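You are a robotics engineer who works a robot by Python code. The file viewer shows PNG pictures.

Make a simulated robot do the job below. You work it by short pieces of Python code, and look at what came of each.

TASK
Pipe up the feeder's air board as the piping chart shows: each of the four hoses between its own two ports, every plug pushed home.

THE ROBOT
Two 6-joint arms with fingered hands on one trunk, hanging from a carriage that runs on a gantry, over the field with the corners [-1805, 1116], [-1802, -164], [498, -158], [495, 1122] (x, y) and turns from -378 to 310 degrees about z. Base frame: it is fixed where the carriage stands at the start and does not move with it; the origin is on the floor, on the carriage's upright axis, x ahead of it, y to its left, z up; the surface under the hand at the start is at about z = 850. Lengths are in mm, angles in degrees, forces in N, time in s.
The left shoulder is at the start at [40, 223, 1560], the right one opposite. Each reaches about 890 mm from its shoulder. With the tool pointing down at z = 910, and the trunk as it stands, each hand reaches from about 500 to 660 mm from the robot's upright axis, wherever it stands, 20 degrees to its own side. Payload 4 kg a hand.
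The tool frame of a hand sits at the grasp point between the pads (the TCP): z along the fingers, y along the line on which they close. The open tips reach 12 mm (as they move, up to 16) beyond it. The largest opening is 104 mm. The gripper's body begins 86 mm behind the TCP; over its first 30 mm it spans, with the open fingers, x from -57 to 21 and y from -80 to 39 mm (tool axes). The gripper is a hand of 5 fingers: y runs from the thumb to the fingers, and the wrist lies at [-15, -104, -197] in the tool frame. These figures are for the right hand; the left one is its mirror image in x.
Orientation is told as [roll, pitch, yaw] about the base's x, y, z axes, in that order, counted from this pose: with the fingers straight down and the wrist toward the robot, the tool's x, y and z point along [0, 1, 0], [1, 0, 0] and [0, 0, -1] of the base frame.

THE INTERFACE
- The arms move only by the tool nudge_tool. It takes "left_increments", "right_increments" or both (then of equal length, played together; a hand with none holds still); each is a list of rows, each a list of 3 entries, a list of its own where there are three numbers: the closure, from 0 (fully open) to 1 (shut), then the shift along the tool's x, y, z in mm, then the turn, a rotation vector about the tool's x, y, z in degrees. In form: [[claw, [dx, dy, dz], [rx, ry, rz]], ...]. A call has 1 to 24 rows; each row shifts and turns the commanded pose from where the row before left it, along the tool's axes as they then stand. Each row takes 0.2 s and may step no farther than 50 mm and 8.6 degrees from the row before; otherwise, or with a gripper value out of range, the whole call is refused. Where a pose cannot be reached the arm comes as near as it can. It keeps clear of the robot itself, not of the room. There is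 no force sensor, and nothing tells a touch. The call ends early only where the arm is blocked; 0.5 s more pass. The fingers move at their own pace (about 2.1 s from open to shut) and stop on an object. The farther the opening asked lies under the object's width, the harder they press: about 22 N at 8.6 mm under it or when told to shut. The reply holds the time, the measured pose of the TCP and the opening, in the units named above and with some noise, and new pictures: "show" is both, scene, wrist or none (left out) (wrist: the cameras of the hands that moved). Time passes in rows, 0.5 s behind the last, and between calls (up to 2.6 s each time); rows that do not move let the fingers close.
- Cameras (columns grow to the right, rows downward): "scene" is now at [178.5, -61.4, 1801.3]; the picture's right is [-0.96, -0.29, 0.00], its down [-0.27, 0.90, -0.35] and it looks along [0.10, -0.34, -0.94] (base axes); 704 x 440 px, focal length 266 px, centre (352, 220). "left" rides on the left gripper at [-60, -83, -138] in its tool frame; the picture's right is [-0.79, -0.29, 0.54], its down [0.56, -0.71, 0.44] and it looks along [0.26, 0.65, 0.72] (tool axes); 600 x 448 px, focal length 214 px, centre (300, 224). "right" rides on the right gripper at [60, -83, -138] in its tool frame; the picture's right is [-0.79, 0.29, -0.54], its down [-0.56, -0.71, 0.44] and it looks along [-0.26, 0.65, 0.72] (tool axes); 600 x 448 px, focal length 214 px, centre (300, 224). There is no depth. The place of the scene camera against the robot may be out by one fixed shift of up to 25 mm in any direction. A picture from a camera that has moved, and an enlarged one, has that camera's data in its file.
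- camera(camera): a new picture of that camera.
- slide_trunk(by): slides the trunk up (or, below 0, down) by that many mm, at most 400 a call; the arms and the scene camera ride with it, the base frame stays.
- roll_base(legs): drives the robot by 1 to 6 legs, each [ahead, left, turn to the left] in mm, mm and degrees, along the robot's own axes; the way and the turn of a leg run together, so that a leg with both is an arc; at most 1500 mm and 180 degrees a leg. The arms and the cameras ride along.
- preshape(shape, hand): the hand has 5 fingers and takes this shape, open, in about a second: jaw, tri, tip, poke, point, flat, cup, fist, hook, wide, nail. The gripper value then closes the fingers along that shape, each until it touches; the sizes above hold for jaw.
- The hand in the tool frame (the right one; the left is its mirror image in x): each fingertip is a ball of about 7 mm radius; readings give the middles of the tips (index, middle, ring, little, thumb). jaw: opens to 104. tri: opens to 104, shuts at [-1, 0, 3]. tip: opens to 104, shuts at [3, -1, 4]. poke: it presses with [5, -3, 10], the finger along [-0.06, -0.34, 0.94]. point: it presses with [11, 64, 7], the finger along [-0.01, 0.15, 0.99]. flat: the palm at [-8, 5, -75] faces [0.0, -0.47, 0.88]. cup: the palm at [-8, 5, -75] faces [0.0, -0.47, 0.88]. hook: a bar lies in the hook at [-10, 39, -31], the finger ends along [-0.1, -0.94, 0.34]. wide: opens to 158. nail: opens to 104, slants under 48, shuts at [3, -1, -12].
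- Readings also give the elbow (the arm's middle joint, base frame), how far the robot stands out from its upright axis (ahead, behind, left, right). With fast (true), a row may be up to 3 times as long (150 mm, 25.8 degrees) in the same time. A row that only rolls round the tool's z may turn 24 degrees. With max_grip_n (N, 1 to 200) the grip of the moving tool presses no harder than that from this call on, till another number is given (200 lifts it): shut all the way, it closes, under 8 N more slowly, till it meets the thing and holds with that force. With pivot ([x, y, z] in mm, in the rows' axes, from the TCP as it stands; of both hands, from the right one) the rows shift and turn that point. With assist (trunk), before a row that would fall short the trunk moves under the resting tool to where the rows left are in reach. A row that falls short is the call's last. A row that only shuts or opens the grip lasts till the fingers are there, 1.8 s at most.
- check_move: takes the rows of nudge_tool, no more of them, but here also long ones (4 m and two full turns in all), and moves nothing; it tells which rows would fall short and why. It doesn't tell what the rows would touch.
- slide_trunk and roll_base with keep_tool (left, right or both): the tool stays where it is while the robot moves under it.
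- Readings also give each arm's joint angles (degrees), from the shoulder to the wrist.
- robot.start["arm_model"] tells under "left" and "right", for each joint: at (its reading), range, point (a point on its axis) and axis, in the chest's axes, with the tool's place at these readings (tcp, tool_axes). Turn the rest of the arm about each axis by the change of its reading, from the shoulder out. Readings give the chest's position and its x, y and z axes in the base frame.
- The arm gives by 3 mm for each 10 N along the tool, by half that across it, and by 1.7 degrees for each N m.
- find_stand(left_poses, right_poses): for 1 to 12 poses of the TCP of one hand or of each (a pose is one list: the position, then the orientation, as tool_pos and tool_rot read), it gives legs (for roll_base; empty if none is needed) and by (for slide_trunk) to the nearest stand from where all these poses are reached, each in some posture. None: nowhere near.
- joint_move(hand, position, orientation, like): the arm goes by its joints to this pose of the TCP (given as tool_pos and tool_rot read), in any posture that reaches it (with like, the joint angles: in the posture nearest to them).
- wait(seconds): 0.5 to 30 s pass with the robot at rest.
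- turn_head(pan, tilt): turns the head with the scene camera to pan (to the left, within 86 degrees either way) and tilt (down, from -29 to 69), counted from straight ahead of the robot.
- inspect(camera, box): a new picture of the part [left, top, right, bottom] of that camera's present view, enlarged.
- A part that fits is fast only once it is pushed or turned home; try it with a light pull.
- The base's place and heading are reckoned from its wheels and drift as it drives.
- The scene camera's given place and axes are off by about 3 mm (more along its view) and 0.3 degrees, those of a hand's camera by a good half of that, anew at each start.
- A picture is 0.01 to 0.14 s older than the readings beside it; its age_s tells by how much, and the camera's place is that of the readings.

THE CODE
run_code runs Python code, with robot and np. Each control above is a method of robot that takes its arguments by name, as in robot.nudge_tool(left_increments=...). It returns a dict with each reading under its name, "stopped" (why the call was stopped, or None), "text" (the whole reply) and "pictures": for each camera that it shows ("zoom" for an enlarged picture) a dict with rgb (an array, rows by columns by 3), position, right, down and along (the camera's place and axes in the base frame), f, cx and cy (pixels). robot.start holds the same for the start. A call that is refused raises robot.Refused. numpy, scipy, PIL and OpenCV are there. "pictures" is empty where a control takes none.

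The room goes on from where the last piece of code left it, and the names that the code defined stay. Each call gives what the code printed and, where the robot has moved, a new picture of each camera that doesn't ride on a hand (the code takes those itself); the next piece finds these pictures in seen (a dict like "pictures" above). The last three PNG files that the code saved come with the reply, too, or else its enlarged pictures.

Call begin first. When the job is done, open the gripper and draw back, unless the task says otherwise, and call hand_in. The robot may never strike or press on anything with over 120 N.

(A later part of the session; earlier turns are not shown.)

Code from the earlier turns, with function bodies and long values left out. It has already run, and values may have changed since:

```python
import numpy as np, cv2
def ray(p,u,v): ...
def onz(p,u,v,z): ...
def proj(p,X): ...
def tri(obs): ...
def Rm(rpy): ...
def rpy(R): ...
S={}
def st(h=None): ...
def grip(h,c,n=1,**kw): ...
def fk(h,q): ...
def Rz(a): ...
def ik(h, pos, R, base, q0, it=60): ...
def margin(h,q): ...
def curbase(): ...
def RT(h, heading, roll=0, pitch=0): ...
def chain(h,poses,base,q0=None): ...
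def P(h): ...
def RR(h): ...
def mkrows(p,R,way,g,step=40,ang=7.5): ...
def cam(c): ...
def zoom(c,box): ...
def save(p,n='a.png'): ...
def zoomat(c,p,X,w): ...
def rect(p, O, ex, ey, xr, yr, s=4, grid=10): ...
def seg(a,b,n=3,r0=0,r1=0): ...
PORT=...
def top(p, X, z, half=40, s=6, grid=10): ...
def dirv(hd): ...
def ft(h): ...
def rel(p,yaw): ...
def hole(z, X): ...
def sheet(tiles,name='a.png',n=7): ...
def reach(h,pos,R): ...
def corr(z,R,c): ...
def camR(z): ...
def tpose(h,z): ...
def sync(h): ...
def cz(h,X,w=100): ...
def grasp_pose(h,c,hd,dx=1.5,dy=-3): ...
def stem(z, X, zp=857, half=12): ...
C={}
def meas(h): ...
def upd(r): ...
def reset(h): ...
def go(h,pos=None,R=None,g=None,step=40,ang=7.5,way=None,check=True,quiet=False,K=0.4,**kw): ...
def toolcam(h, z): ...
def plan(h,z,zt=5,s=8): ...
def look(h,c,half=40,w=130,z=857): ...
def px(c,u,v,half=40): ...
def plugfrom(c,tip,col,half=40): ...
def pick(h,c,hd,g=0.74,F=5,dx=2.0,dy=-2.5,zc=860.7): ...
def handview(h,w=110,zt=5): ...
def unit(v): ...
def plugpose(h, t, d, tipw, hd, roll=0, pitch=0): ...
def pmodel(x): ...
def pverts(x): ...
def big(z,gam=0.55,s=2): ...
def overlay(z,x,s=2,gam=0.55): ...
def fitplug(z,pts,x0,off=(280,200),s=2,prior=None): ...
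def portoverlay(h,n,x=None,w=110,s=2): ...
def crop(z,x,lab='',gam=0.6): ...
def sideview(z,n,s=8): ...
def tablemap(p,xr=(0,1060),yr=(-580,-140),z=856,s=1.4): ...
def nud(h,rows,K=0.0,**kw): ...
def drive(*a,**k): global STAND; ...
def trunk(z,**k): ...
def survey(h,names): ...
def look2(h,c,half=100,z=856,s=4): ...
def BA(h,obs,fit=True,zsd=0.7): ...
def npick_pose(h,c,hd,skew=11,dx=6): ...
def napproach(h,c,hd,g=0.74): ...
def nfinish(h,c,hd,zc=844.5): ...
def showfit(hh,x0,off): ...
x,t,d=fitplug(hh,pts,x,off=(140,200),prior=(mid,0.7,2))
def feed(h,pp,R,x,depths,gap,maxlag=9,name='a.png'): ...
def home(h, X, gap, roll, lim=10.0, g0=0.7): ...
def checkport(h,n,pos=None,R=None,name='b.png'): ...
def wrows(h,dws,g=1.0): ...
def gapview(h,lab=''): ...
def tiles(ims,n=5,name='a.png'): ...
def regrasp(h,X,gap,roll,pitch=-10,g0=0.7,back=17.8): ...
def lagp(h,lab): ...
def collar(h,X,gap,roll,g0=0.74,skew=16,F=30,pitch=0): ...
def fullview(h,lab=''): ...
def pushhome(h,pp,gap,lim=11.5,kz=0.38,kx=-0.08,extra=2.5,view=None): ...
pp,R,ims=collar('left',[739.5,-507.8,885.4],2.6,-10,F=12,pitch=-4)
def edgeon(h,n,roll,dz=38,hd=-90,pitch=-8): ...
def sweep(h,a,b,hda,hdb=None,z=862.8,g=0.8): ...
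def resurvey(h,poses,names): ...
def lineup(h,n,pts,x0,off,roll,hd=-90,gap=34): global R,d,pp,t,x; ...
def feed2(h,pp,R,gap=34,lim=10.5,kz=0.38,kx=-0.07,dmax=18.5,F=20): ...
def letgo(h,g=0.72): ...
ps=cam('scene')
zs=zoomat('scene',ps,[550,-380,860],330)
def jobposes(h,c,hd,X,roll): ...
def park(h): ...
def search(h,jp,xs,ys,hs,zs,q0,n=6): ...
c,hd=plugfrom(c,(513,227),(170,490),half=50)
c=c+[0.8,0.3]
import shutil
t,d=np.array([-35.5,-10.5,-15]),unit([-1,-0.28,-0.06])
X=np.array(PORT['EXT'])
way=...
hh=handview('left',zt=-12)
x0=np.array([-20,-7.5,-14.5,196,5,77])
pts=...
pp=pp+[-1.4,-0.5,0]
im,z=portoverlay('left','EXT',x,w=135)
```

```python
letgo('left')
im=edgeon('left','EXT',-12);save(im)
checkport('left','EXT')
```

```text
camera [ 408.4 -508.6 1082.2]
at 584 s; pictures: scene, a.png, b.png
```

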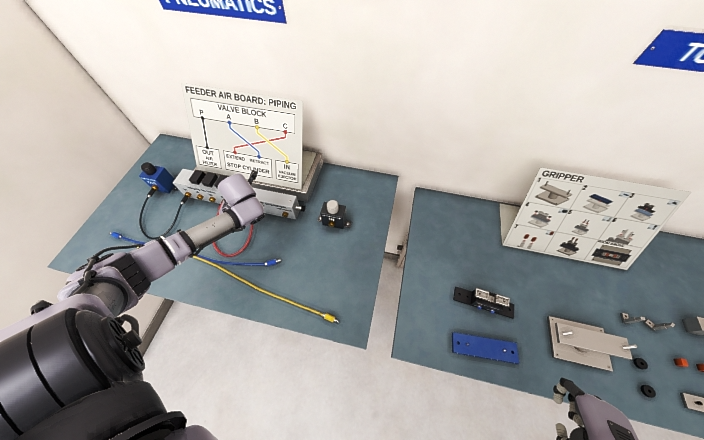

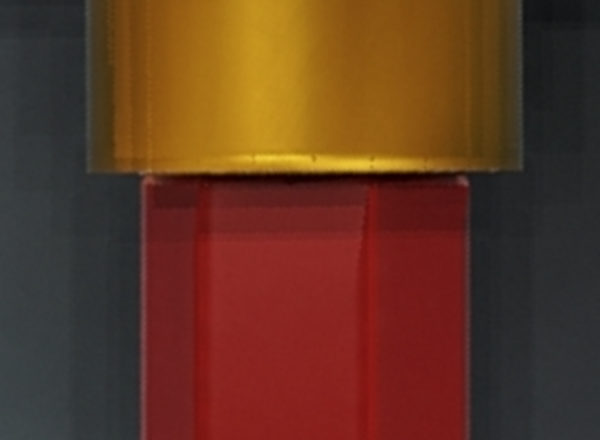

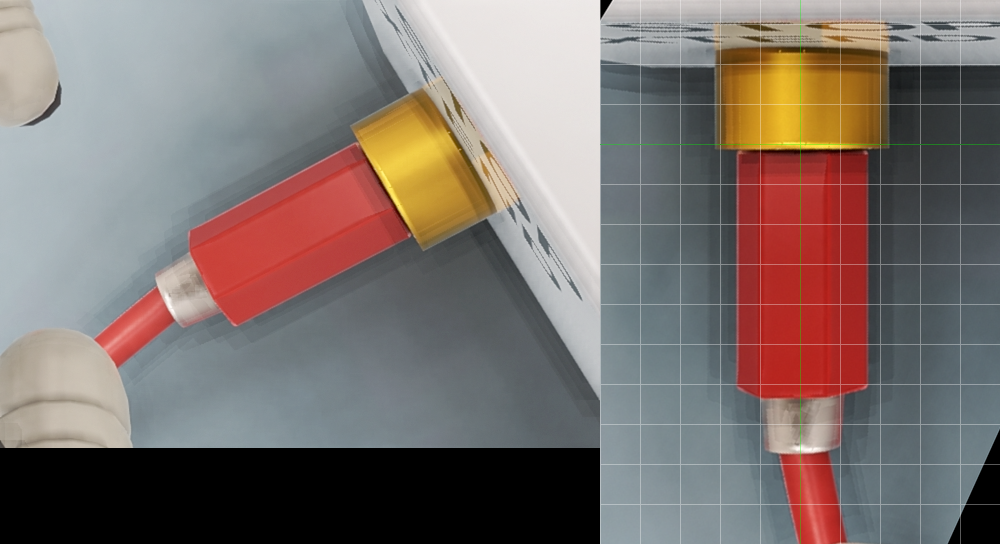

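```python
go('left',way=[([420,-410,1000],RT('left',-120,-5)),([280,-380,1050],RT('left',-170))],step=30,quiet=True)
go('left',*rel([360,260,-410],0),quiet=True)
drive(440,320,-122);drive(440,320,-90)
upd(robot.turn_head(pan=8,tilt=58))
ps=cam('scene');zs=zoomat('scene',ps,[550,-380,860],340);save(tablemap(zs),'b.png')
```

```text
Traceback (most recent call last):
  File "code111", line 2, in <module>
    go('left',way=[([420,-410,1000],RT('left',-120,-5)),([280,-380,1050],RT('left',-170))],step=30,quiet=True)
    ~~^^^^^^^^^^^^^^^^^^^^^^^^^^^^^^^^^^^^^^^^^^^^^^^^^^^^^^^^^^^^^^^^^^^^^^^^^^^^^^^^^^^^^^^^^^^^^^^^^^^^^^^^
  File "code38", line 36, in go
    if e>2: raise Exception('offline IK fails at %s %s q=%s e=%.1f'%(p,rpy(Rc),q,e))
            ^^^^^^^^^^^^^^^^^^^^^^^^^^^^^^^^^^^^^^^^^^^^^^^^^^^^^^^^^^^^^^^^^^^^^^^^
Exception: offline IK fails at [ 400.    -405.714 1007.143] [ -0.27    4.314 -37.16 ] q=[-48.187  76.425   0.    117.457  23.264 -73.375 131.986] e=2.3
at 584 s; pictures: none, as the robot has not moved
```

```python
go('left',way=[([400,-440,960],RT('left',-120,-5)),([250,-440,1000],RT('left',-160)),([130,-360,1040],RT('left',160))],step=30,quiet=True)
go('left',*rel([360,260,-410],0),quiet=True)
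drive(440,320,-122);drive(440,320,-90)
upd(robot.turn_head(pan=8,tilt=58))
ps=cam('scene');zs=zoomat('scene',ps,[550,-380,860],340);save(tablemap(zs),'b.png')
```

```text
left [473.4, -125.0, 1048.0] [0.0, 0.0, -121.4] open 29.8 J [-15.7, -4.1, 0.0, 135.9, -2.6, -83.1, -2.8] elb [622.6, 234.7, 1119.3]
right [-16.2, 74.6, 1075.2] [-0.2, 0.0, -102.1] open 30.2 J [1.4, 7.2, 0.0, 126.1, 17.4, -91.0, -11.4] elb [170.6, 387.9, 1118.8]
base [440.0, 316.5, -121.1] chest [438.5, 317.8, 1457.4] t 591.3
left [694.1, -44.7, 1048.4] [0.0, 0.0, -90.5] open 29.8 J [-15.8, -4.1, 0.0, 135.9, -2.5, -83.0, -2.8] elb [637.4, 340.0, 1119.1]
right [173.9, -125.4, 1075.3] [-0.3, 0.2, -71.0] open 30.2 J [1.5, 7.2, 0.0, 126.1, 17.3, -91.1, -11.4] elb [170.5, 241.9, 1117.1]
base [442.2, 315.2, -90.5] chest [438.4, 317.7, 1457.4] t 593.3
at 595 s; pictures: scene, b.png
```

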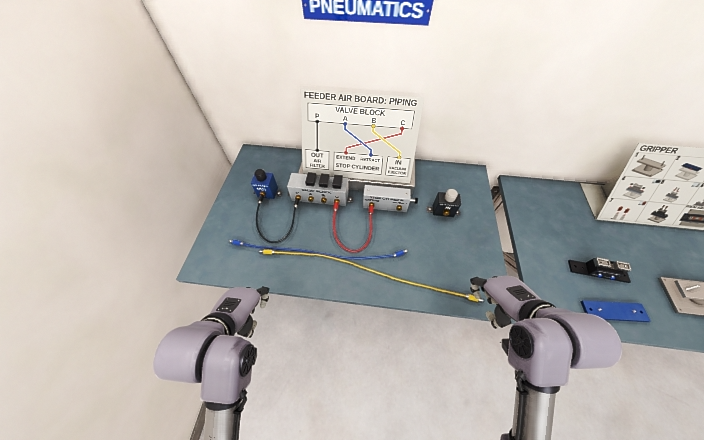

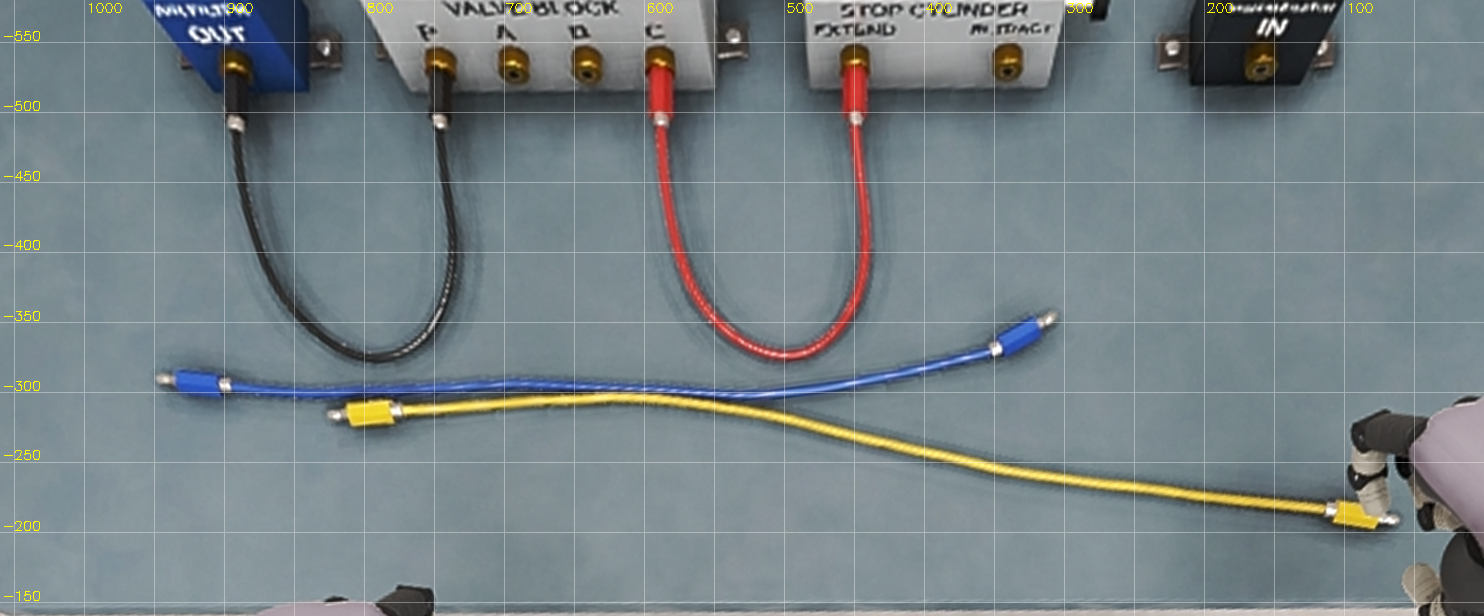

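```python
drive(440,320,-24);drive(492,90,-24);trunk(1470)
upd(robot.turn_head(pan=-45,tilt=62))
PORT['P']=[739.5,-509,887.2]
go('right',[760,-400,990],RT('right',-40,10),quiet=True)
a=edgeon('right','P',22,hd=-75,pitch=-8)
b=edgeon('right','OUT',30,hd=-70,pitch=-8)
save(np.hstack([a,b]))
```

```text
left [870.5, 414.1, 1048.5] [0.2, -0.1, -23.7] open 29.8 J [-15.7, -4.1, 0.0, 135.9, -2.6, -83.0, -2.8] elb [494.7, 515.6, 1119.6]
right [739.4, -95.7, 1076.1] [-0.3, 0.1, -4.4] open 30.2 J [1.5, 7.2, 0.0, 126.1, 17.3, -91.1, -11.4] elb [399.4, 47.3, 1115.7]
base [436.4, 324.6, -23.8] chest [435.8, 322.5, 1456.8] t 598.4
left [927.1, 183.0, 1048.8] [0.2, -0.1, -23.6] open 29.8 J [-15.7, -4.1, 0.0, 135.9, -2.6, -83.1, -2.8] elb [553.4, 280.0, 1119.2]
right [797.2, -327.5, 1076.8] [-0.3, 0.0, -4.3] open 30.2 J [1.4, 7.2, 0.0, 126.1, 17.4, -91.0, -11.4] elb [458.3, -185.8, 1118.8]
base [489.4, 91.2, -23.6] chest [492.8, 89.0, 1456.6] t 600.5
chest [491.2, 88.6, 1470.1]
camera [ 772.4 -507.1 1091.3]
camera [ 891.5 -505.5 1094.3]
at 610 s; pictures: scene, a.png
```

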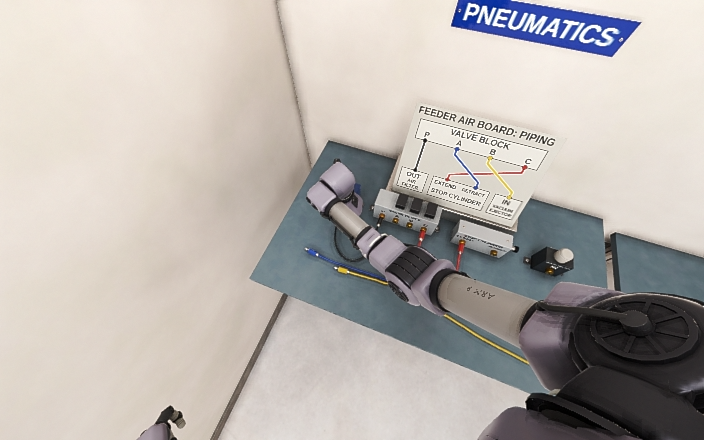

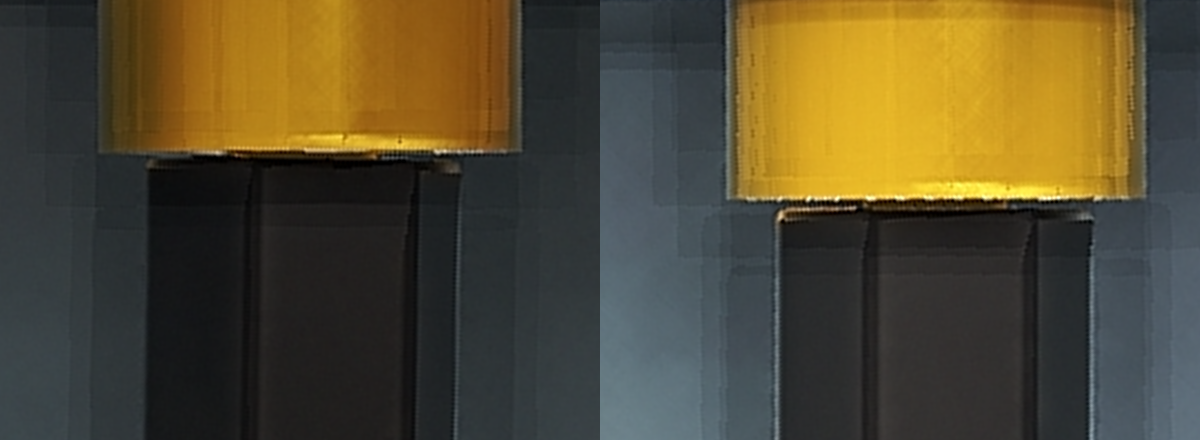

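```python
def seat(h,n,roll,pull=4.0,push=9.0,hd=-90,g0=0.74,X=None):
    t_,d_=np.array([35.5,-11.3,-13.0]),unit([1,-0.29,0])
    if h=='left': t_,d_=t_*[-1,1,1],d_*[-1,1,1]
    X=np.array(PORT[n] if X is None else X,float)
    pp,R=plugpose(h,t_,d_,X+[0,-16,0],hd,roll)
    for dy in (15,-12):
        q,e,_=ik(h,pp+[0,dy,0]-R[:,2]*(38 if dy>0 else 0),R,curbase(),[25,12,0,55,15,-95,158] if h=='right' else S['left_joint angles']);print('reach',q.round(),round(e,1));assert e<0.5
    if S[h+'_shape']!='nail': upd(robot.preshape(shape='nail',hand=h))
    grip(h,g0,n=4,max_grip_n=20)
    go(h,pp-R[:,2]*38+[0,15,0],R,step=20,quiet=True);go(h,pp-R[:,2]*15+[0,3,0],R,step=10,quiet=True);go(h,pp,R,step=6)
    grip(h,1.0,n=1);grip(h,1.0,n=3);print(S[h+'_opening'],ft(h))
    m0=meas(h)[0];c0=C[h][0].copy()
    for lab,dy in [('push',push/2),('push',push),('neutral',0.5),('pull',-pull),('neutral',0),('push',push*0.7),('end',1.5)]:
        lp=dy*0.8
        go(h,c0+[-0.07*lp,-dy,0.38*lp],R,step=2,K=0,quiet=True,check=False);print(lab,dy,'moved',(meas(h)[0]-m0).round(1),S[h+'_opening'])
    letgo(h,g0)
seat('right','P',22,X=[739.3,-509.2,887.2])
a=edgeon('right','P',22,hd=-75,pitch=-8);save(a)
```

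```text
reach [  18.   17.    0.   71.   18. -106.  165.] 0.0
reach [ 27.  16.   0.  50.  15. -95. 160.] 0.1
right at [ 743.1 -487.8  874. ] [ -6.6  21.3 162.4] err [-0.1  0.2 -0.8] [ 0.1 -0.2 -0.2] open 26.5 J [24.3, 15.6, 0.0, 54.5, 15.4, -96.7, 161.4]
8.1 [[6.5, 8.1, -11.5], [-10.1, -3.2, -57.5], [0.5, -13.4, -13.5]]
push 4.5 moved [ 1.3 -1.1 -0.4] 7.8
push 9.0 moved [ 0.2 -1.2  0.7] 7.2
neutral 0.5 moved [0.9 0.2 0.4] 7.6
pull -4.0 moved [ 0.9  0.8 -0.3] 7.7
neutral 0 moved [1.2 0.5 0.4] 7.7
push 6.3 moved [ 0.5 -0.5 -0.7] 7.4
end 1.5 moved [ 0.9 -0.1  1. ] 7.4
camera [ 773.  -508.8 1092.5]
at 629 s; pictures: scene, a.png
```

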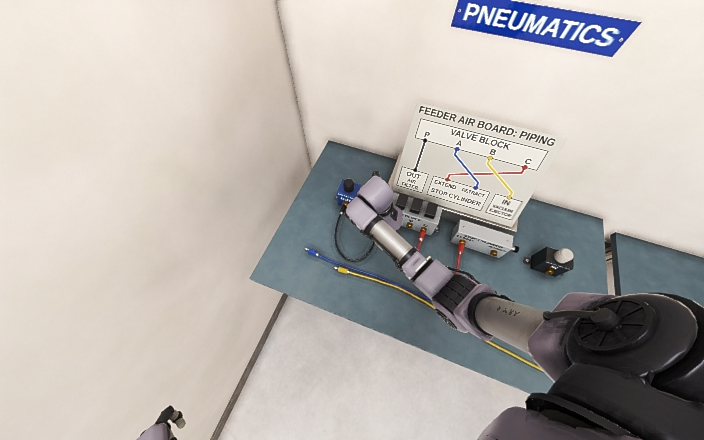

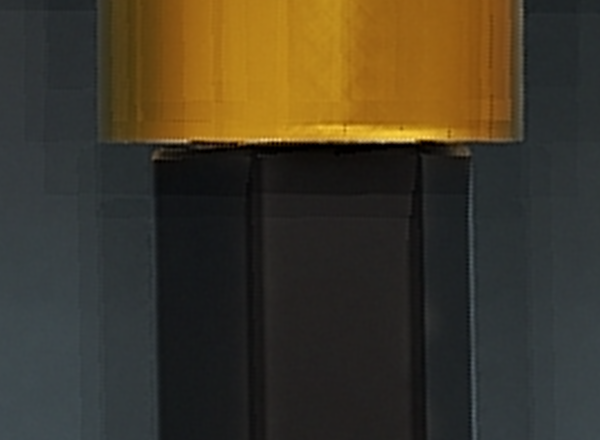

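```python
go('right',[800,-420,1040],RT('right',-55,20),quiet=True)
drive(492,110,-18);trunk(1400)
go('right',[870,-430,960],RT('right',-85,30),quiet=True)
z=cz('right',np.array(PORT['OUT'])+[0,15,0],100);save(sideview(z,'OUT'),'b.png')
seat('right','OUT',30,X=[878.8,-508.2,887.2])
b=edgeon('right','OUT',30,hd=-75,pitch=-5);save(b)
```

```text
Traceback (most recent call last):
  File "code115", line 2, in <module>
    go('right',[800,-420,1040],RT('right',-55,20),quiet=True)
    ~~^^^^^^^^^^^^^^^^^^^^^^^^^^^^^^^^^^^^^^^^^^^^^^^^^^^^^^^
  File "code38", line 36, in go
    if e>2: raise Exception('offline IK fails at %s %s q=%s e=%.1f'%(p,rpy(Rc),q,e))
            ^^^^^^^^^^^^^^^^^^^^^^^^^^^^^^^^^^^^^^^^^^^^^^^^^^^^^^^^^^^^^^^^^^^^^^^^
Exception: offline IK fails at [ 800. -420. 1040.] [  -0.   20. -145.] q=[  21.805    3.921    0.      89.117  -12.706 -115.     114.179] e=20.3
at 629 s; pictures: none, as the robot has not moved
```

```python
go('right',way=[([780,-420,970],RT('right',-45,20)),([820,-400,1030],RT('right',-10,10))],quiet=True)
drive(492,110,-18);trunk(1400)
go('right',way=[([860,-420,950],RT('right',-45,25)),([875,-440,935],RT('right',-85,32))],quiet=True)
z=cz('right',np.array(PORT['OUT'])+[0,15,0],100);save(sideview(z,'OUT'),'b.png')
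```

```text
left [913.8, 247.5, 1061.0] [0.1, 0.0, -17.9] open 29.8 J [-15.8, -4.0, 0.0, 135.9, -2.5, -83.1, -2.8] elb [531.0, 308.2, 1131.1]
right [866.0, -342.2, 1030.9] [-0.3, 9.8, -94.6] open 28.4 J [17.4, -4.2, 0.0, 90.2, -30.9, -99.9, 70.0] elb [592.3, -131.6, 1150.8]
base [494.0, 110.7, -17.9] chest [490.0, 110.7, 1471.2] t 633.4
chest [490.5, 111.8, 1399.2]
at 638 s; pictures: scene, b.png
```

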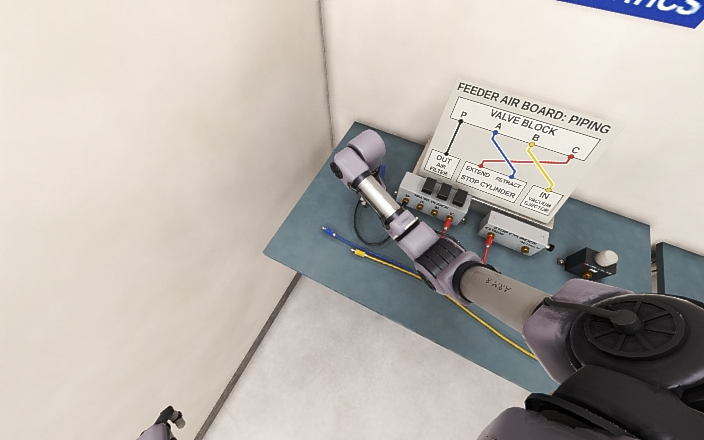

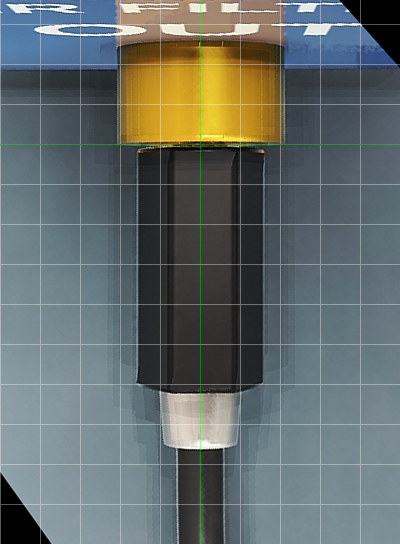

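```python
seat('right','OUT',31,X=[879.1,-508.5,887.2])
go('right',[875,-440,935],RT('right',-85,32),quiet=True)
b=edgeon('right','OUT',30,hd=-80,pitch=-3);save(b)
```

```text
reach [  31.   20.    0.   63.   24. -104.  168.] 0.0
reach [ 43.  19.   0.  36.  19. -90. 160.] 0.2
right at [ 885.7 -487.9  876.2] [ -9.3  29.7 161.5] err [ 0.8 -0.7  0.6] [-0.2 -0.   0.1] open 28.4 J [39.9, 17.8, 0.0, 42.5, 19.1, -92.9, 162.2]
7.7 [[6.7, 8.2, -12.4], [-10.1, -3.0, -57.6], [0.2, -13.3, -13.6]]
push 4.5 moved [-0.  -1.2  0.4] 7.6
push 9.0 moved [-0.8 -2.9  0.1] 7.5
neutral 0.5 moved [ 0.5 -0.2 -0.5] 7.6
pull -4.0 moved [0.3 1.3 0.2] 7.6
neutral 0 moved [0.4 0.5 0.4] 7.5
push 6.3 moved [ 0.2 -2.5 -0.1] 7.2
end 1.5 moved [-0.6 -2.3  0.6] 6.7
camera [ 889.8 -507.3 1089.3]
at 657 s; pictures: scene, a.png
```

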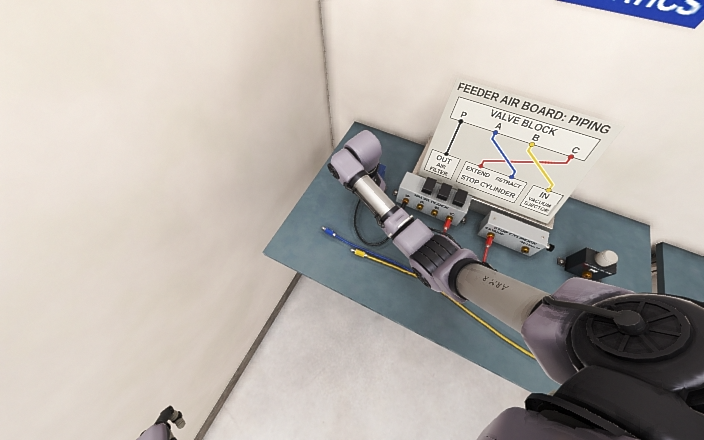

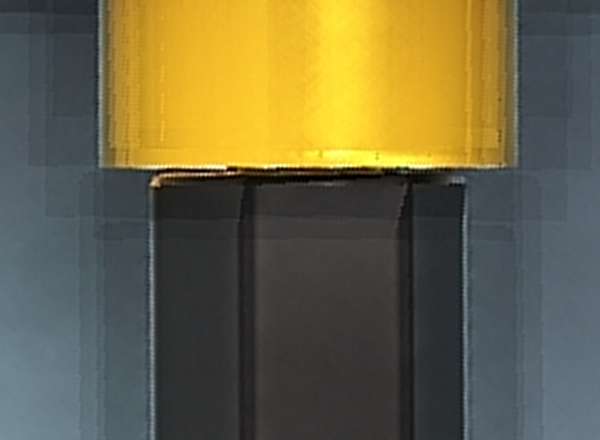

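```python
go('right',way=[([850,-420,950],RT('right',-50,22)),([820,-420,960],RT('right',-20,5))],quiet=True)
drive(492,150,-8);trunk(1440)
go('right',[880,-325,920],RT('right',-10,0))
c=[925,-310];save(look('right',c))
```

```text
left [882.7, 356.5, 990.4] [-0.1, 0.0, -8.0] open 29.8 J [-15.8, -4.1, 0.0, 135.9, -2.6, -83.1, -2.8] elb [495.6, 352.0, 1060.8]
right [903.0, -317.3, 960.5] [-0.2, 5.1, -100.3] open 27.5 J [17.0, 6.2, 0.0, 88.3, -27.0, -104.1, 83.1] elb [619.9, -131.3, 1079.9]
base [491.7, 151.8, -8.3] chest [489.6, 151.5, 1399.2] t 660.7
chest [490.7, 151.6, 1438.1]
right at [ 880.2 -324.4  920.9] [  0.1   0.1 -99.9] err [0.2 0.6 0.9] [ 0.1 -0.1  0.1] open 27.5 J [10.8, 5.0, 0.0, 79.8, -32.0, -90.8, 90.3]
at 663 s; pictures: scene, a.png
```

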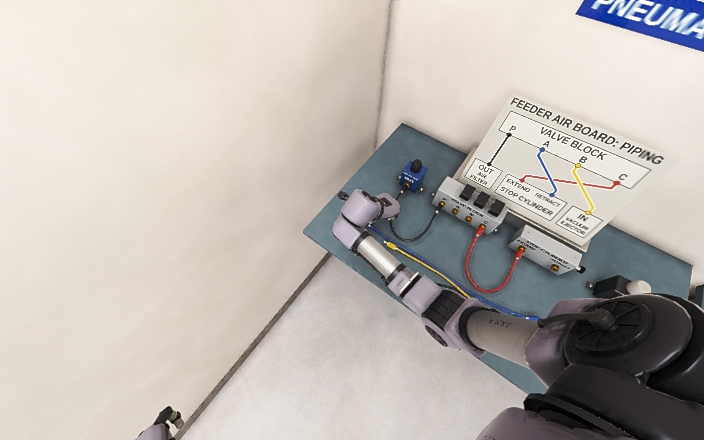

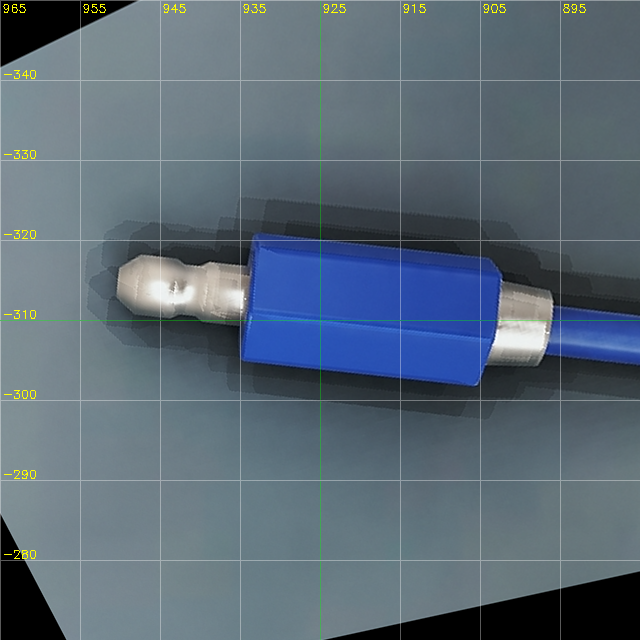

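```python
c,hd=plugfrom(c,(117,282),(550,329));print(c,hd)
im=napproach('right',c,hd)
nfinish('right',c,hd)
assert S['right_opening']>5
t,d=np.array([35,-10.5,-13.5]),unit([1,-0.3,-0.05])
way=[plugpose('right',t,d,tp,hd_,ro) for tp,hd_,ro in [([935,-340,912],-12,0),([870,-395,930],-28,5),([790,-435,930],-48,12)]]
go('right',way=way,step=15,ang=4);print(ft('right'))
```

```text
length 54.4
[ 919.059 -311.351] -6.194918782589488
right at [ 911.6 -311.1  875. ] [  -0.2    0.  -107.3] err [-1.3 -0.1 -0. ] [ 0.1  0.1 -0.1] open 27.5 J [19.4, 1.9, 0.0, 59.8, -34.7, -86.3, 102.8]
right at [ 913.9 -311.2  845.3] [   0.3   -0.3 -107.2] err [ 1.  -0.2  0.8] [-0.4 -0.2 -0. ] open 27.6 J [20.9, 1.8, 0.0, 51.4, -35.7, -80.5, 107.0]
11.5 [[6.1, 9.9, -11.9], [-9.9, -3.2, -54.4], [0.0, -16.3, -13.1]]
10.8 [[6.1, 9.9, -11.9], [-9.6, -3.2, -57.7], [0.0, -16.3, -13.1]]
10.0 [[7.5, 9.4, -12.1], [-9.9, -3.4, -59.3], [0.2, -15.5, -13.1]]
8.6 [[6.7, 9.3, -12.1], [-9.9, -3.4, -59.3], [-1.6, -14.9, -12.8]]
right at [ 768.1 -406.   920.2] [  -6.3   10.9 -155. ] err [ 1.1 -0.3  1.7] [-0.   0.2  0. ] open 8.1 J [7.6, 28.4, 0.0, 82.4, 15.7, -114.7, 137.8]
[[6.7, 9.3, -12.1], [-9.9, -3.4, -59.3], [-0.1, -13.0, -12.5]]
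at 675 s; pictures: scene, a.png
```

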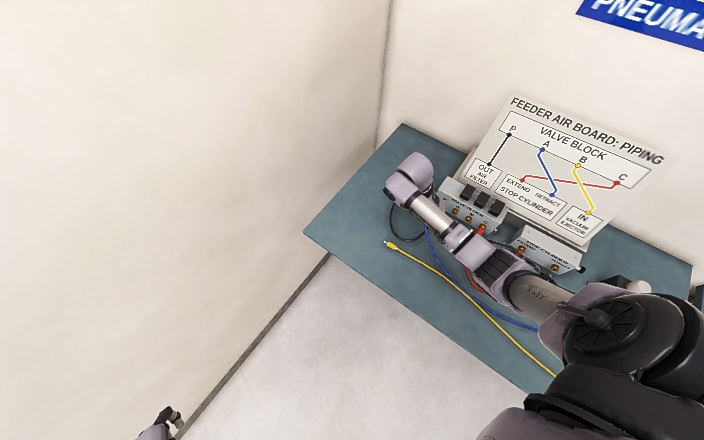

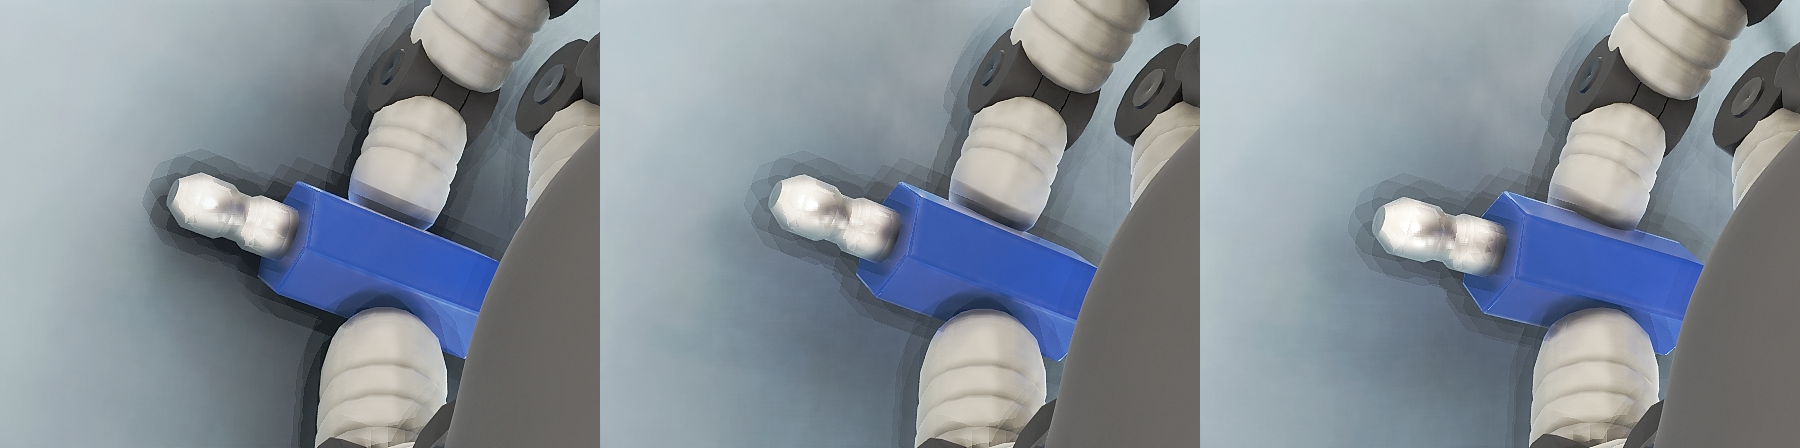

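```python
q=S['right_joint angles']
for b in [(492,150,-8,1500),(492,150,-20,1500),(492,110,-25,1500),(492,65,-25,1500),(492,65,-32,1500)]:
    q,e,_=ik('right',C['right'][0],C['right'][1],b,q);print(b,q.round(),round(e,1))
trunk(1500,keep_tool='right');print(C['right'][0],ft('right'))
drive(492,150,-20,keep_tool='right')
drive(492,65,-32,keep_tool='right');print(C['right'][0],ft('right'))
```

```text
(492, 150, -8, 1500) [   9.   25.    0.   70.   11. -104.  136.] 0.1
(492, 150, -20, 1500) [ 25.  11.   0.  53.  -7. -99. 126.] 0.0
(492, 110, -25, 1500) [  25.    2.    0.   54.  -15. -100.  126.] 0.2
(492, 65, -25, 1500) [  21.   -2.    0.   61.  -18. -103.  128.] 0.1
(492, 65, -32, 1500) [ 27.  -8.   0.  51. -25. -98. 126.] 0.2
chest [489.3, 151.0, 1499.0]
[ 768.679 -406.343  918.64 ] [[6.7, 9.3, -12.1], [-9.9, -3.4, -59.3], [-0.1, -13.0, -12.5]]
left [916.1, 274.2, 1092.5] [0.0, 0.0, -19.9] open 29.8 J [-15.6, -4.1, 0.0, 136.1, -2.6, -83.4, -2.8] elb [532.3, 346.7, 1164.2]
right [768.1, -405.0, 918.7] [-5.9, 11.2, -155.0] open 8.0 J [25.1, 10.8, 0.0, 52.5, -7.1, -98.4, 126.4] elb [592.0, -191.2, 1205.5]
base [492.6, 151.0, -20.2] chest [489.3, 151.0, 1499.0] t 678.6
left [932.4, 97.2, 1092.7] [-0.1, 0.0, -31.7] open 29.8 J [-15.6, -4.1, 0.0, 136.1, -2.6, -83.5, -2.9] elb [570.0, 245.1, 1159.1]
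right [768.2, -406.0, 918.6] [-5.9, 11.0, -155.1] open 8.5 J [27.2, -8.2, 0.0, 50.0, -24.5, -97.9, 126.9] elb [586.7, -202.2, 1212.5]
base [486.2, 62.7, -31.9] chest [488.9, 64.7, 1499.7] t 682.8
[ 768.678 -406.465  919.   ] [[6.7, 9.3, -12.1], [-9.9, -3.4, -59.3], [-0.4, -14.1, -14.6]]
at 683 s; pictures: scene
```

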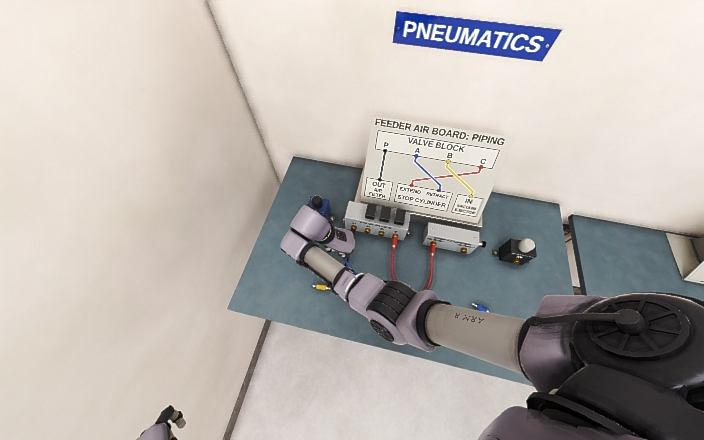

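```python
X=np.array(PORT['A'])
way=[plugpose('right',t,d,tp,hd_,ro) for tp,hd_,ro in [([715,-460,915],-72,17),(X+[0,36,12],-88,20),(X+[0,36,0],-90,20)]]
go('right',way=way,step=12,ang=4);print(ft('right'))
hh=handview('right',zt=-12)
x0=np.array([19,-6.7,-12.5,-18.5,3,45])
save(showfit(hh,x0,(260,200)));save(cam('right'),'b.png')
```

```text
right at [ 692.9 -436.4  875.3] [ -8.8  18.6 162.5] err [-0.8 -0.6 -0.9] [0.1 0.1 0.2] open 7.5 J [19.2, 4.1, 0.0, 59.8, 5.5, -98.9, 159.4]
[[6.7, 9.3, -12.1], [-9.9, -3.4, -59.3], [-0.3, -13.8, -12.5]]
at 686 s; pictures: scene, a.png, b.png
```

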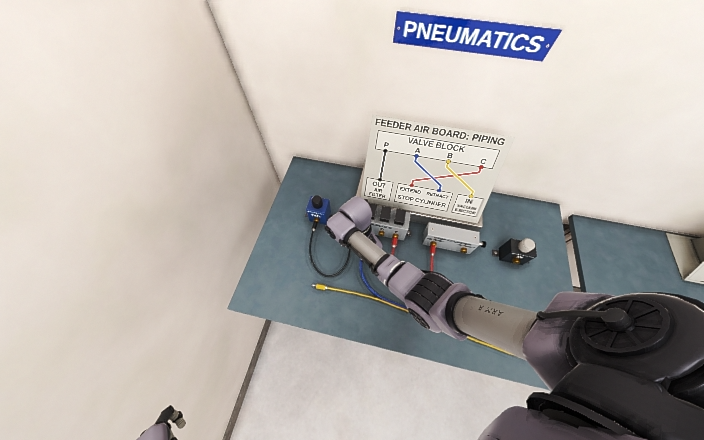

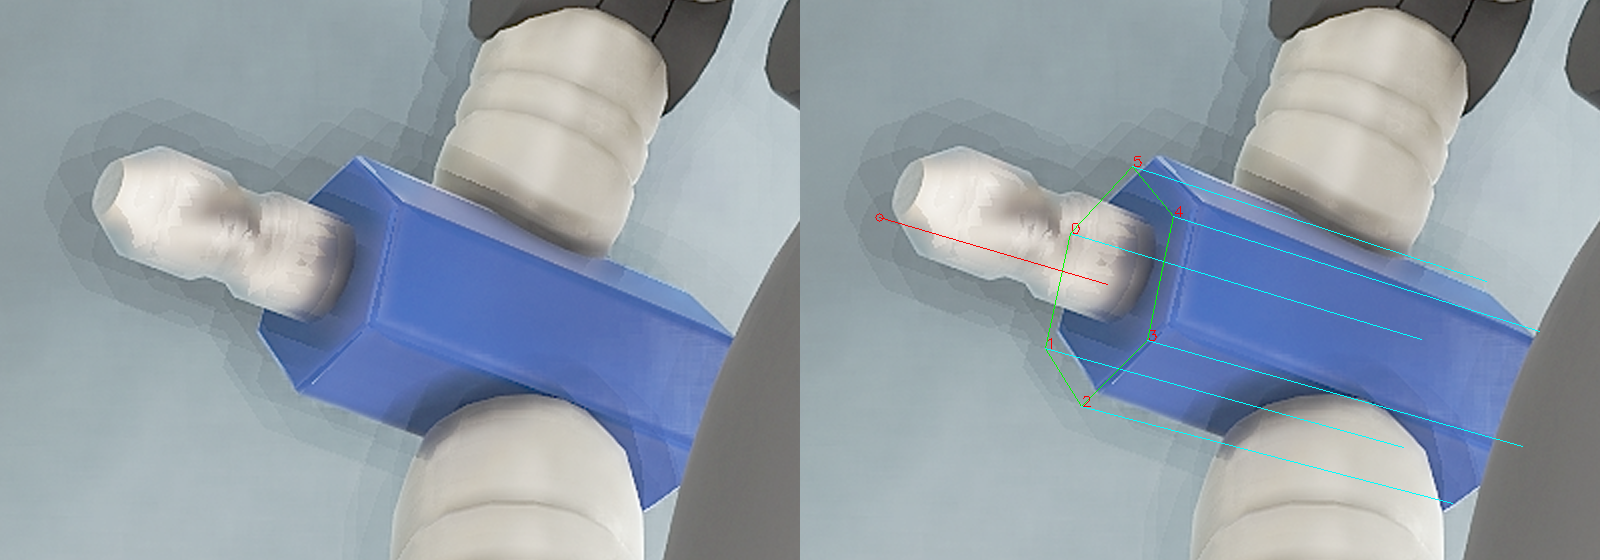

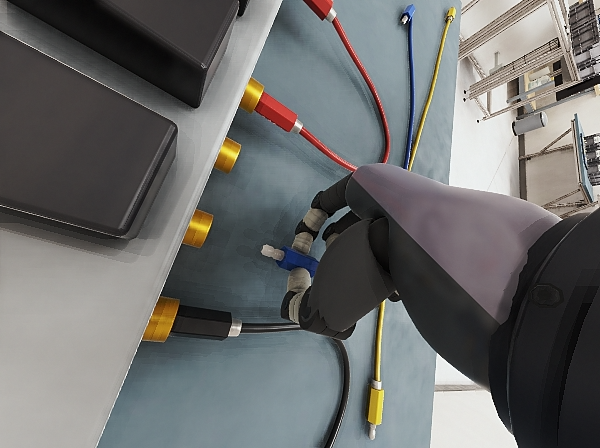

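```python
pts=dict(F5=(359,155),F4=(397,201),F3=(370,326),F2=(298,392),F1=(257,330),T=(109,187),B5=(690,295),B2=(645,513),L4=(730,338))
lineup('right','A',pts,x0,(260,200),20)
```

```text
fit [ 18.56  -5.77 -13.72 -16.13   6.79  45.34] sd [0.24 0.42 0.68 0.28 0.43 0.6 ] rms 0.88 tip [ 34.11 -10.26 -15.64] dir [ 0.954 -0.276 -0.118]
end of push [ 33.  10.   0.  37.  10. -92. 151.] 0.1
right at [ 692.4 -438.6  876.3] [-12.5  18.3 163.1] err [-0.8 -0.8 -0.2] [-0.  -0.1 -0. ] open 7.9 J [20.8, 5.6, 0.0, 57.5, 9.1, -99.8, 156.0]
camera [ 706.628 -535.573 1018.624]
at 688 s; pictures: scene, a.png
```

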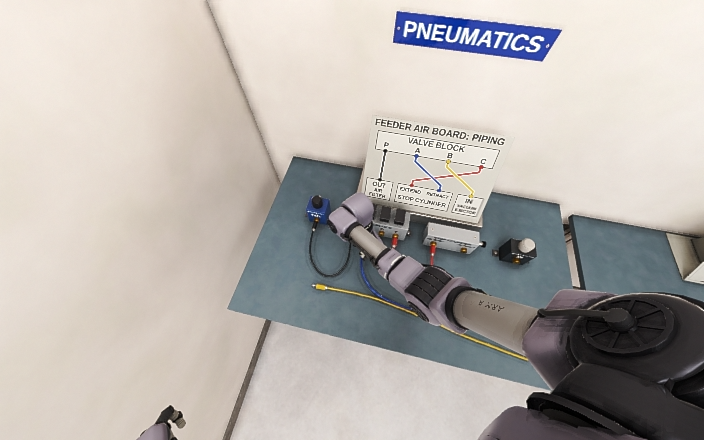

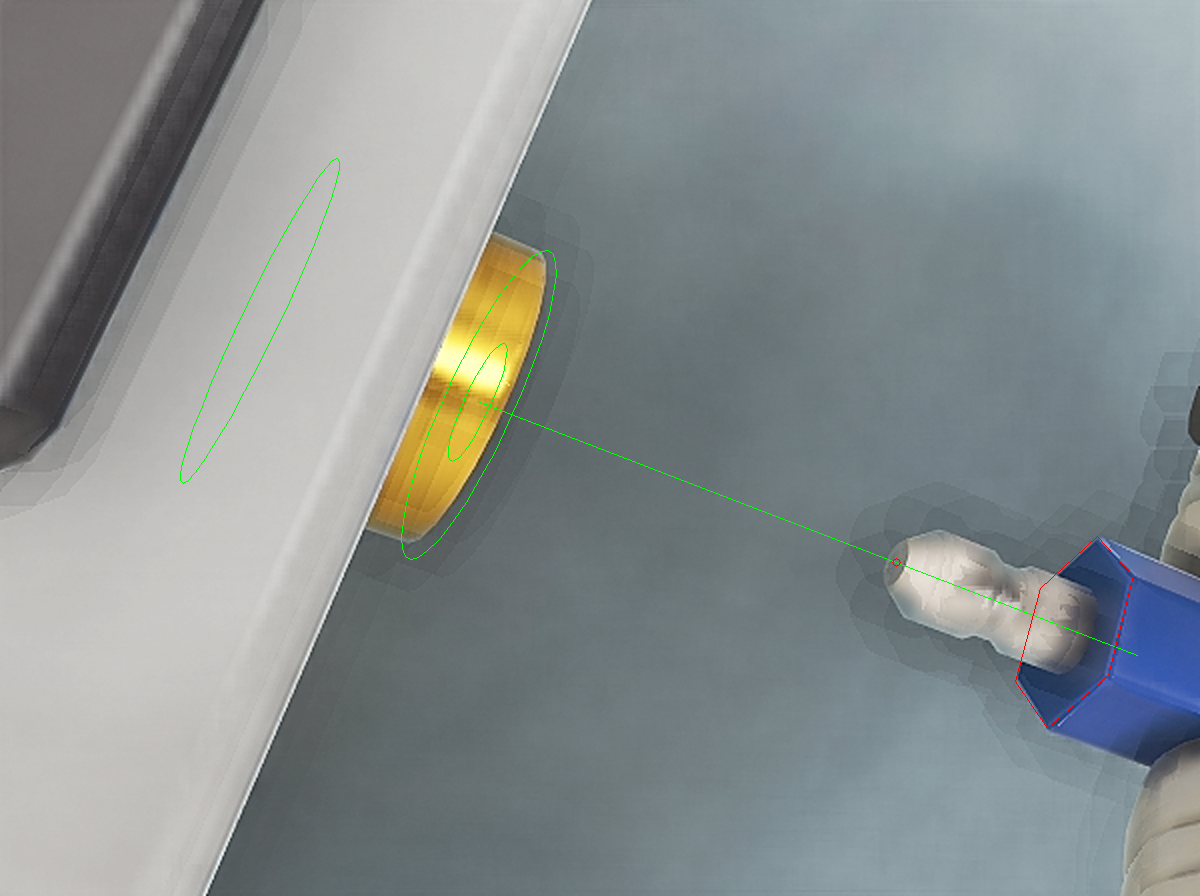

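```python
pp=pp+[-0.5,-0.5,0]
dep=feed2('right',pp,R)
```

```text
-2 depth -2.2 lag 0.2  dx -0.6 dz -0.1 7.9
0 depth -0.1 lag 0.1  dx 0.2 dz -0.1 7.9
2 depth -0.7 lag 2.7  dx 1.1 dz -0.5 7.4
4 depth 3.3 lag 0.7  dx 0.1 dz 0.5 7.4
6 depth 3.8 lag 2.2  dx 0.3 dz 0.8 7.4
8 depth 4.3 lag 3.7  dx -1.0 dz 0.7 7.3
10 depth 6.8 lag 3.2  dx -1.1 dz 1.5 7.0
12 depth 9.0 lag 3.0  dx -0.9 dz 0.8 7.0
14 depth 9.6 lag 4.4  dx 0.2 dz -0.5 6.4
16 depth 11.3 lag 4.7  dx -0.5 dz -0.4 6.3
18 depth 11.5 lag 6.5  dx -0.5 dz -0.1 6.3
20 depth 11.4 lag 8.6  dx 1.1 dz -1.3 6.2
22 depth 12.6 lag 9.4  dx 0.7 dz -0.9 5.7
24 depth 13.0 lag 11.0  dx -0.1 dz -0.2 5.3
relaxed [  0.2 -11.3  -0.1]
at 700 s; pictures: scene, a.png
```

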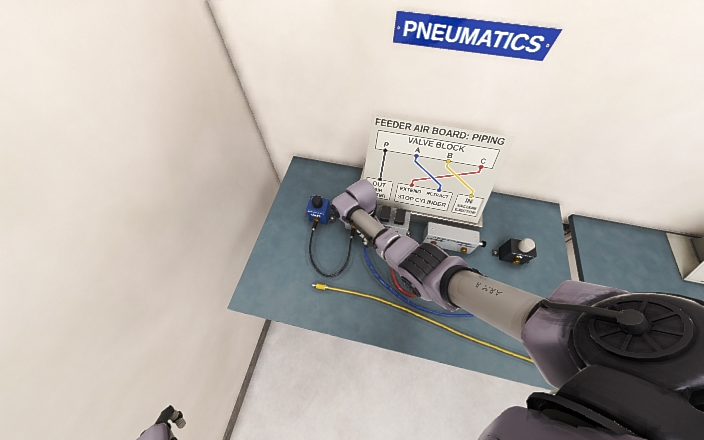

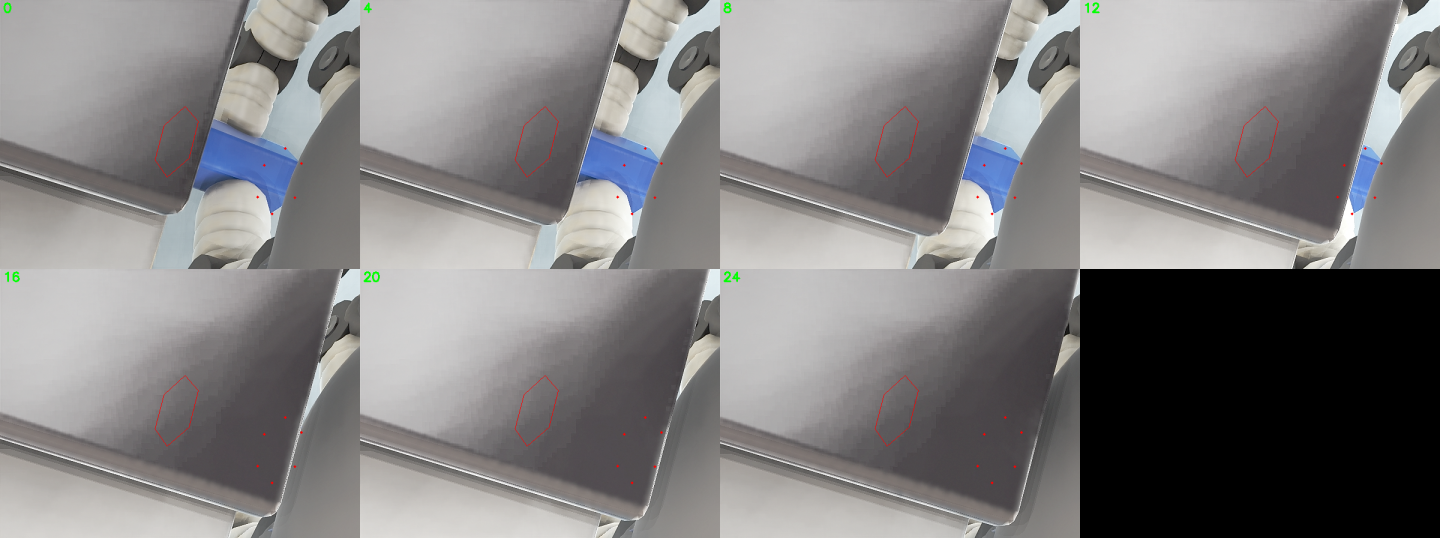

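```python
letgo('right',0.76)
a=edgeon('right','A',20,hd=-85,pitch=-6);save(a)
checkport('right','A')
```

```text
camera [ 723.6 -507.4 1090. ]
at 704 s; pictures: scene, a.png, b.png
```

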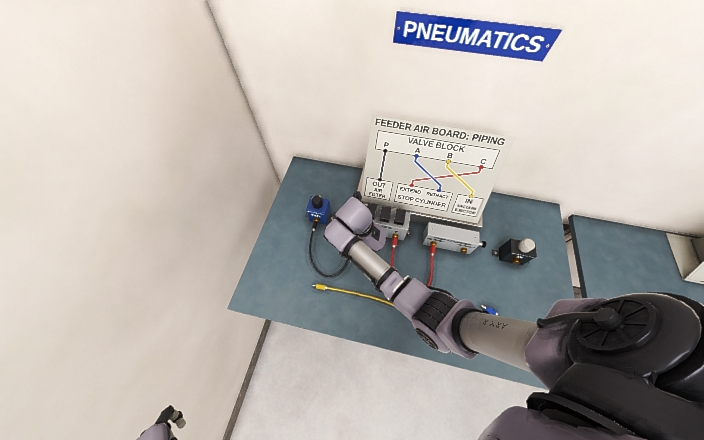

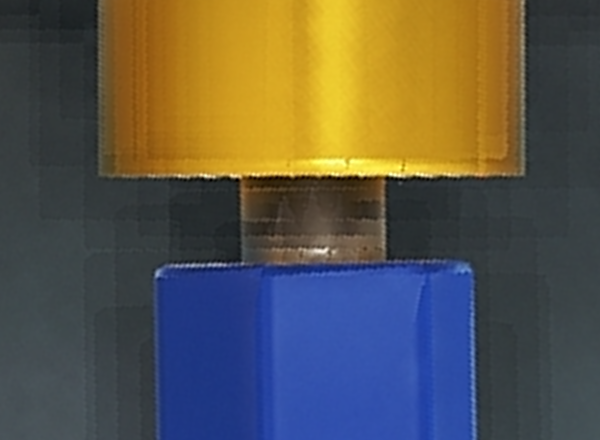

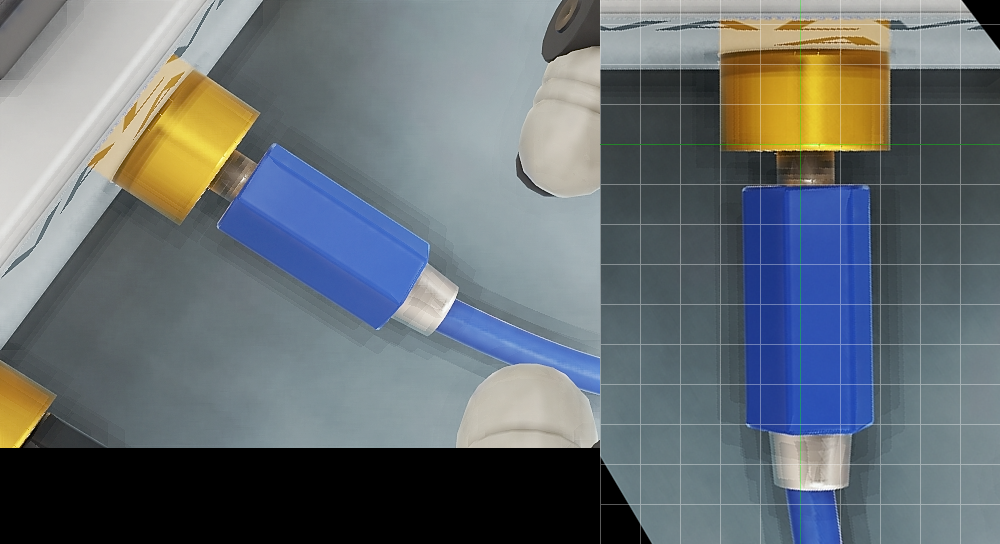

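```python
def finish(h,X,gap,roll,pitch=-5,g0=0.76,lim=14,hd=-90):
    t_,d_=np.array([36.0,-11.5,-13.0]),unit([1,-0.29,0])
    if h=='left': t_,d_=t_*[-1,1,1],d_*[-1,1,1]
    pp,R=plugpose(h,t_,d_,np.array(X,float)+[0,gap-16.2,0],hd,roll,pitch)
    q,e,_=ik(h,pp+[0,-20,0],R,curbase(),S[h+'_joint angles']);print('reach',q.round(),round(e,1));assert e<0.5
    grip(h,g0,n=4,max_grip_n=22)
    go(h,pp-R[:,2]*38+[0,12,0],R,step=20,quiet=True);go(h,pp-R[:,2]*15+[0,3,0],R,step=10,quiet=True);go(h,pp,R,step=6)
    grip(h,1.0,n=1);grip(h,1.0,n=3);print(S[h+'_opening'],ft(h))
    pushhome(h,pp,gap,lim=lim,kx=-0.05,view=lambda h_,lab:crop(handview(h_,zt=-12),x,lab))
    letgo(h,g0)
finish('right',[689.0,-508.4,887.2],4.3,20)
a=edgeon('right','A',20,hd=-85,pitch=-6);save(a,'b.png')
```

```text
reach [ 26.   7.   0.  47.   2. -89. 161.] 0.0
right at [ 693.4 -483.6  871.3] [ -1.   20.6 163. ] err [-0.2  0.2 -0.3] [ 0.  -0.   0.2] open 25.7 J [22.6, 5.6, 0.0, 52.7, 1.0, -91.3, 161.8]
8.7 [[6.8, 9.6, -12.4], [-9.9, -3.1, -58.3], [-0.1, -13.9, -14.5]]
1.5 lag 1.6 moved [ 0.2  0.1 -0.7] 8.7
3.0 lag 2.2 moved [ 0.6 -0.8 -0.2] 8.3
4.5 lag 2.7 moved [ 0.3 -1.8 -0.4] 8.3
6.0 lag 4.2 moved [ 0.3 -1.8 -0.3] 8.2
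7.5 lag 5.7 moved [ 0.9 -1.8  0.2] 8.2
9.0 lag 6.9 moved [ 0.8 -2.1  0.3] 8.3
10.5 lag 8.0 moved [ 0.4 -2.5 -0.7] 8.3
12.0 lag 9.1 moved [ 0.6 -2.9 -0. ] 8.1
13.5 lag 10.5 moved [ 0.9 -3.  -0. ] 8.2
15.0 lag 9.4 moved [ 0.7 -5.6  0.5] 8.2
16.5 lag 10.6 moved [ 0.6 -5.9  0.5] 8.2
18.0 lag 11.1 moved [ 0.2 -6.9  1.1] 8.1
relaxed [ 0.8 -6.  -0.4]
camera [ 722.8 -508.4 1088.2]
at 722 s; pictures: scene, a.png, b.png
```

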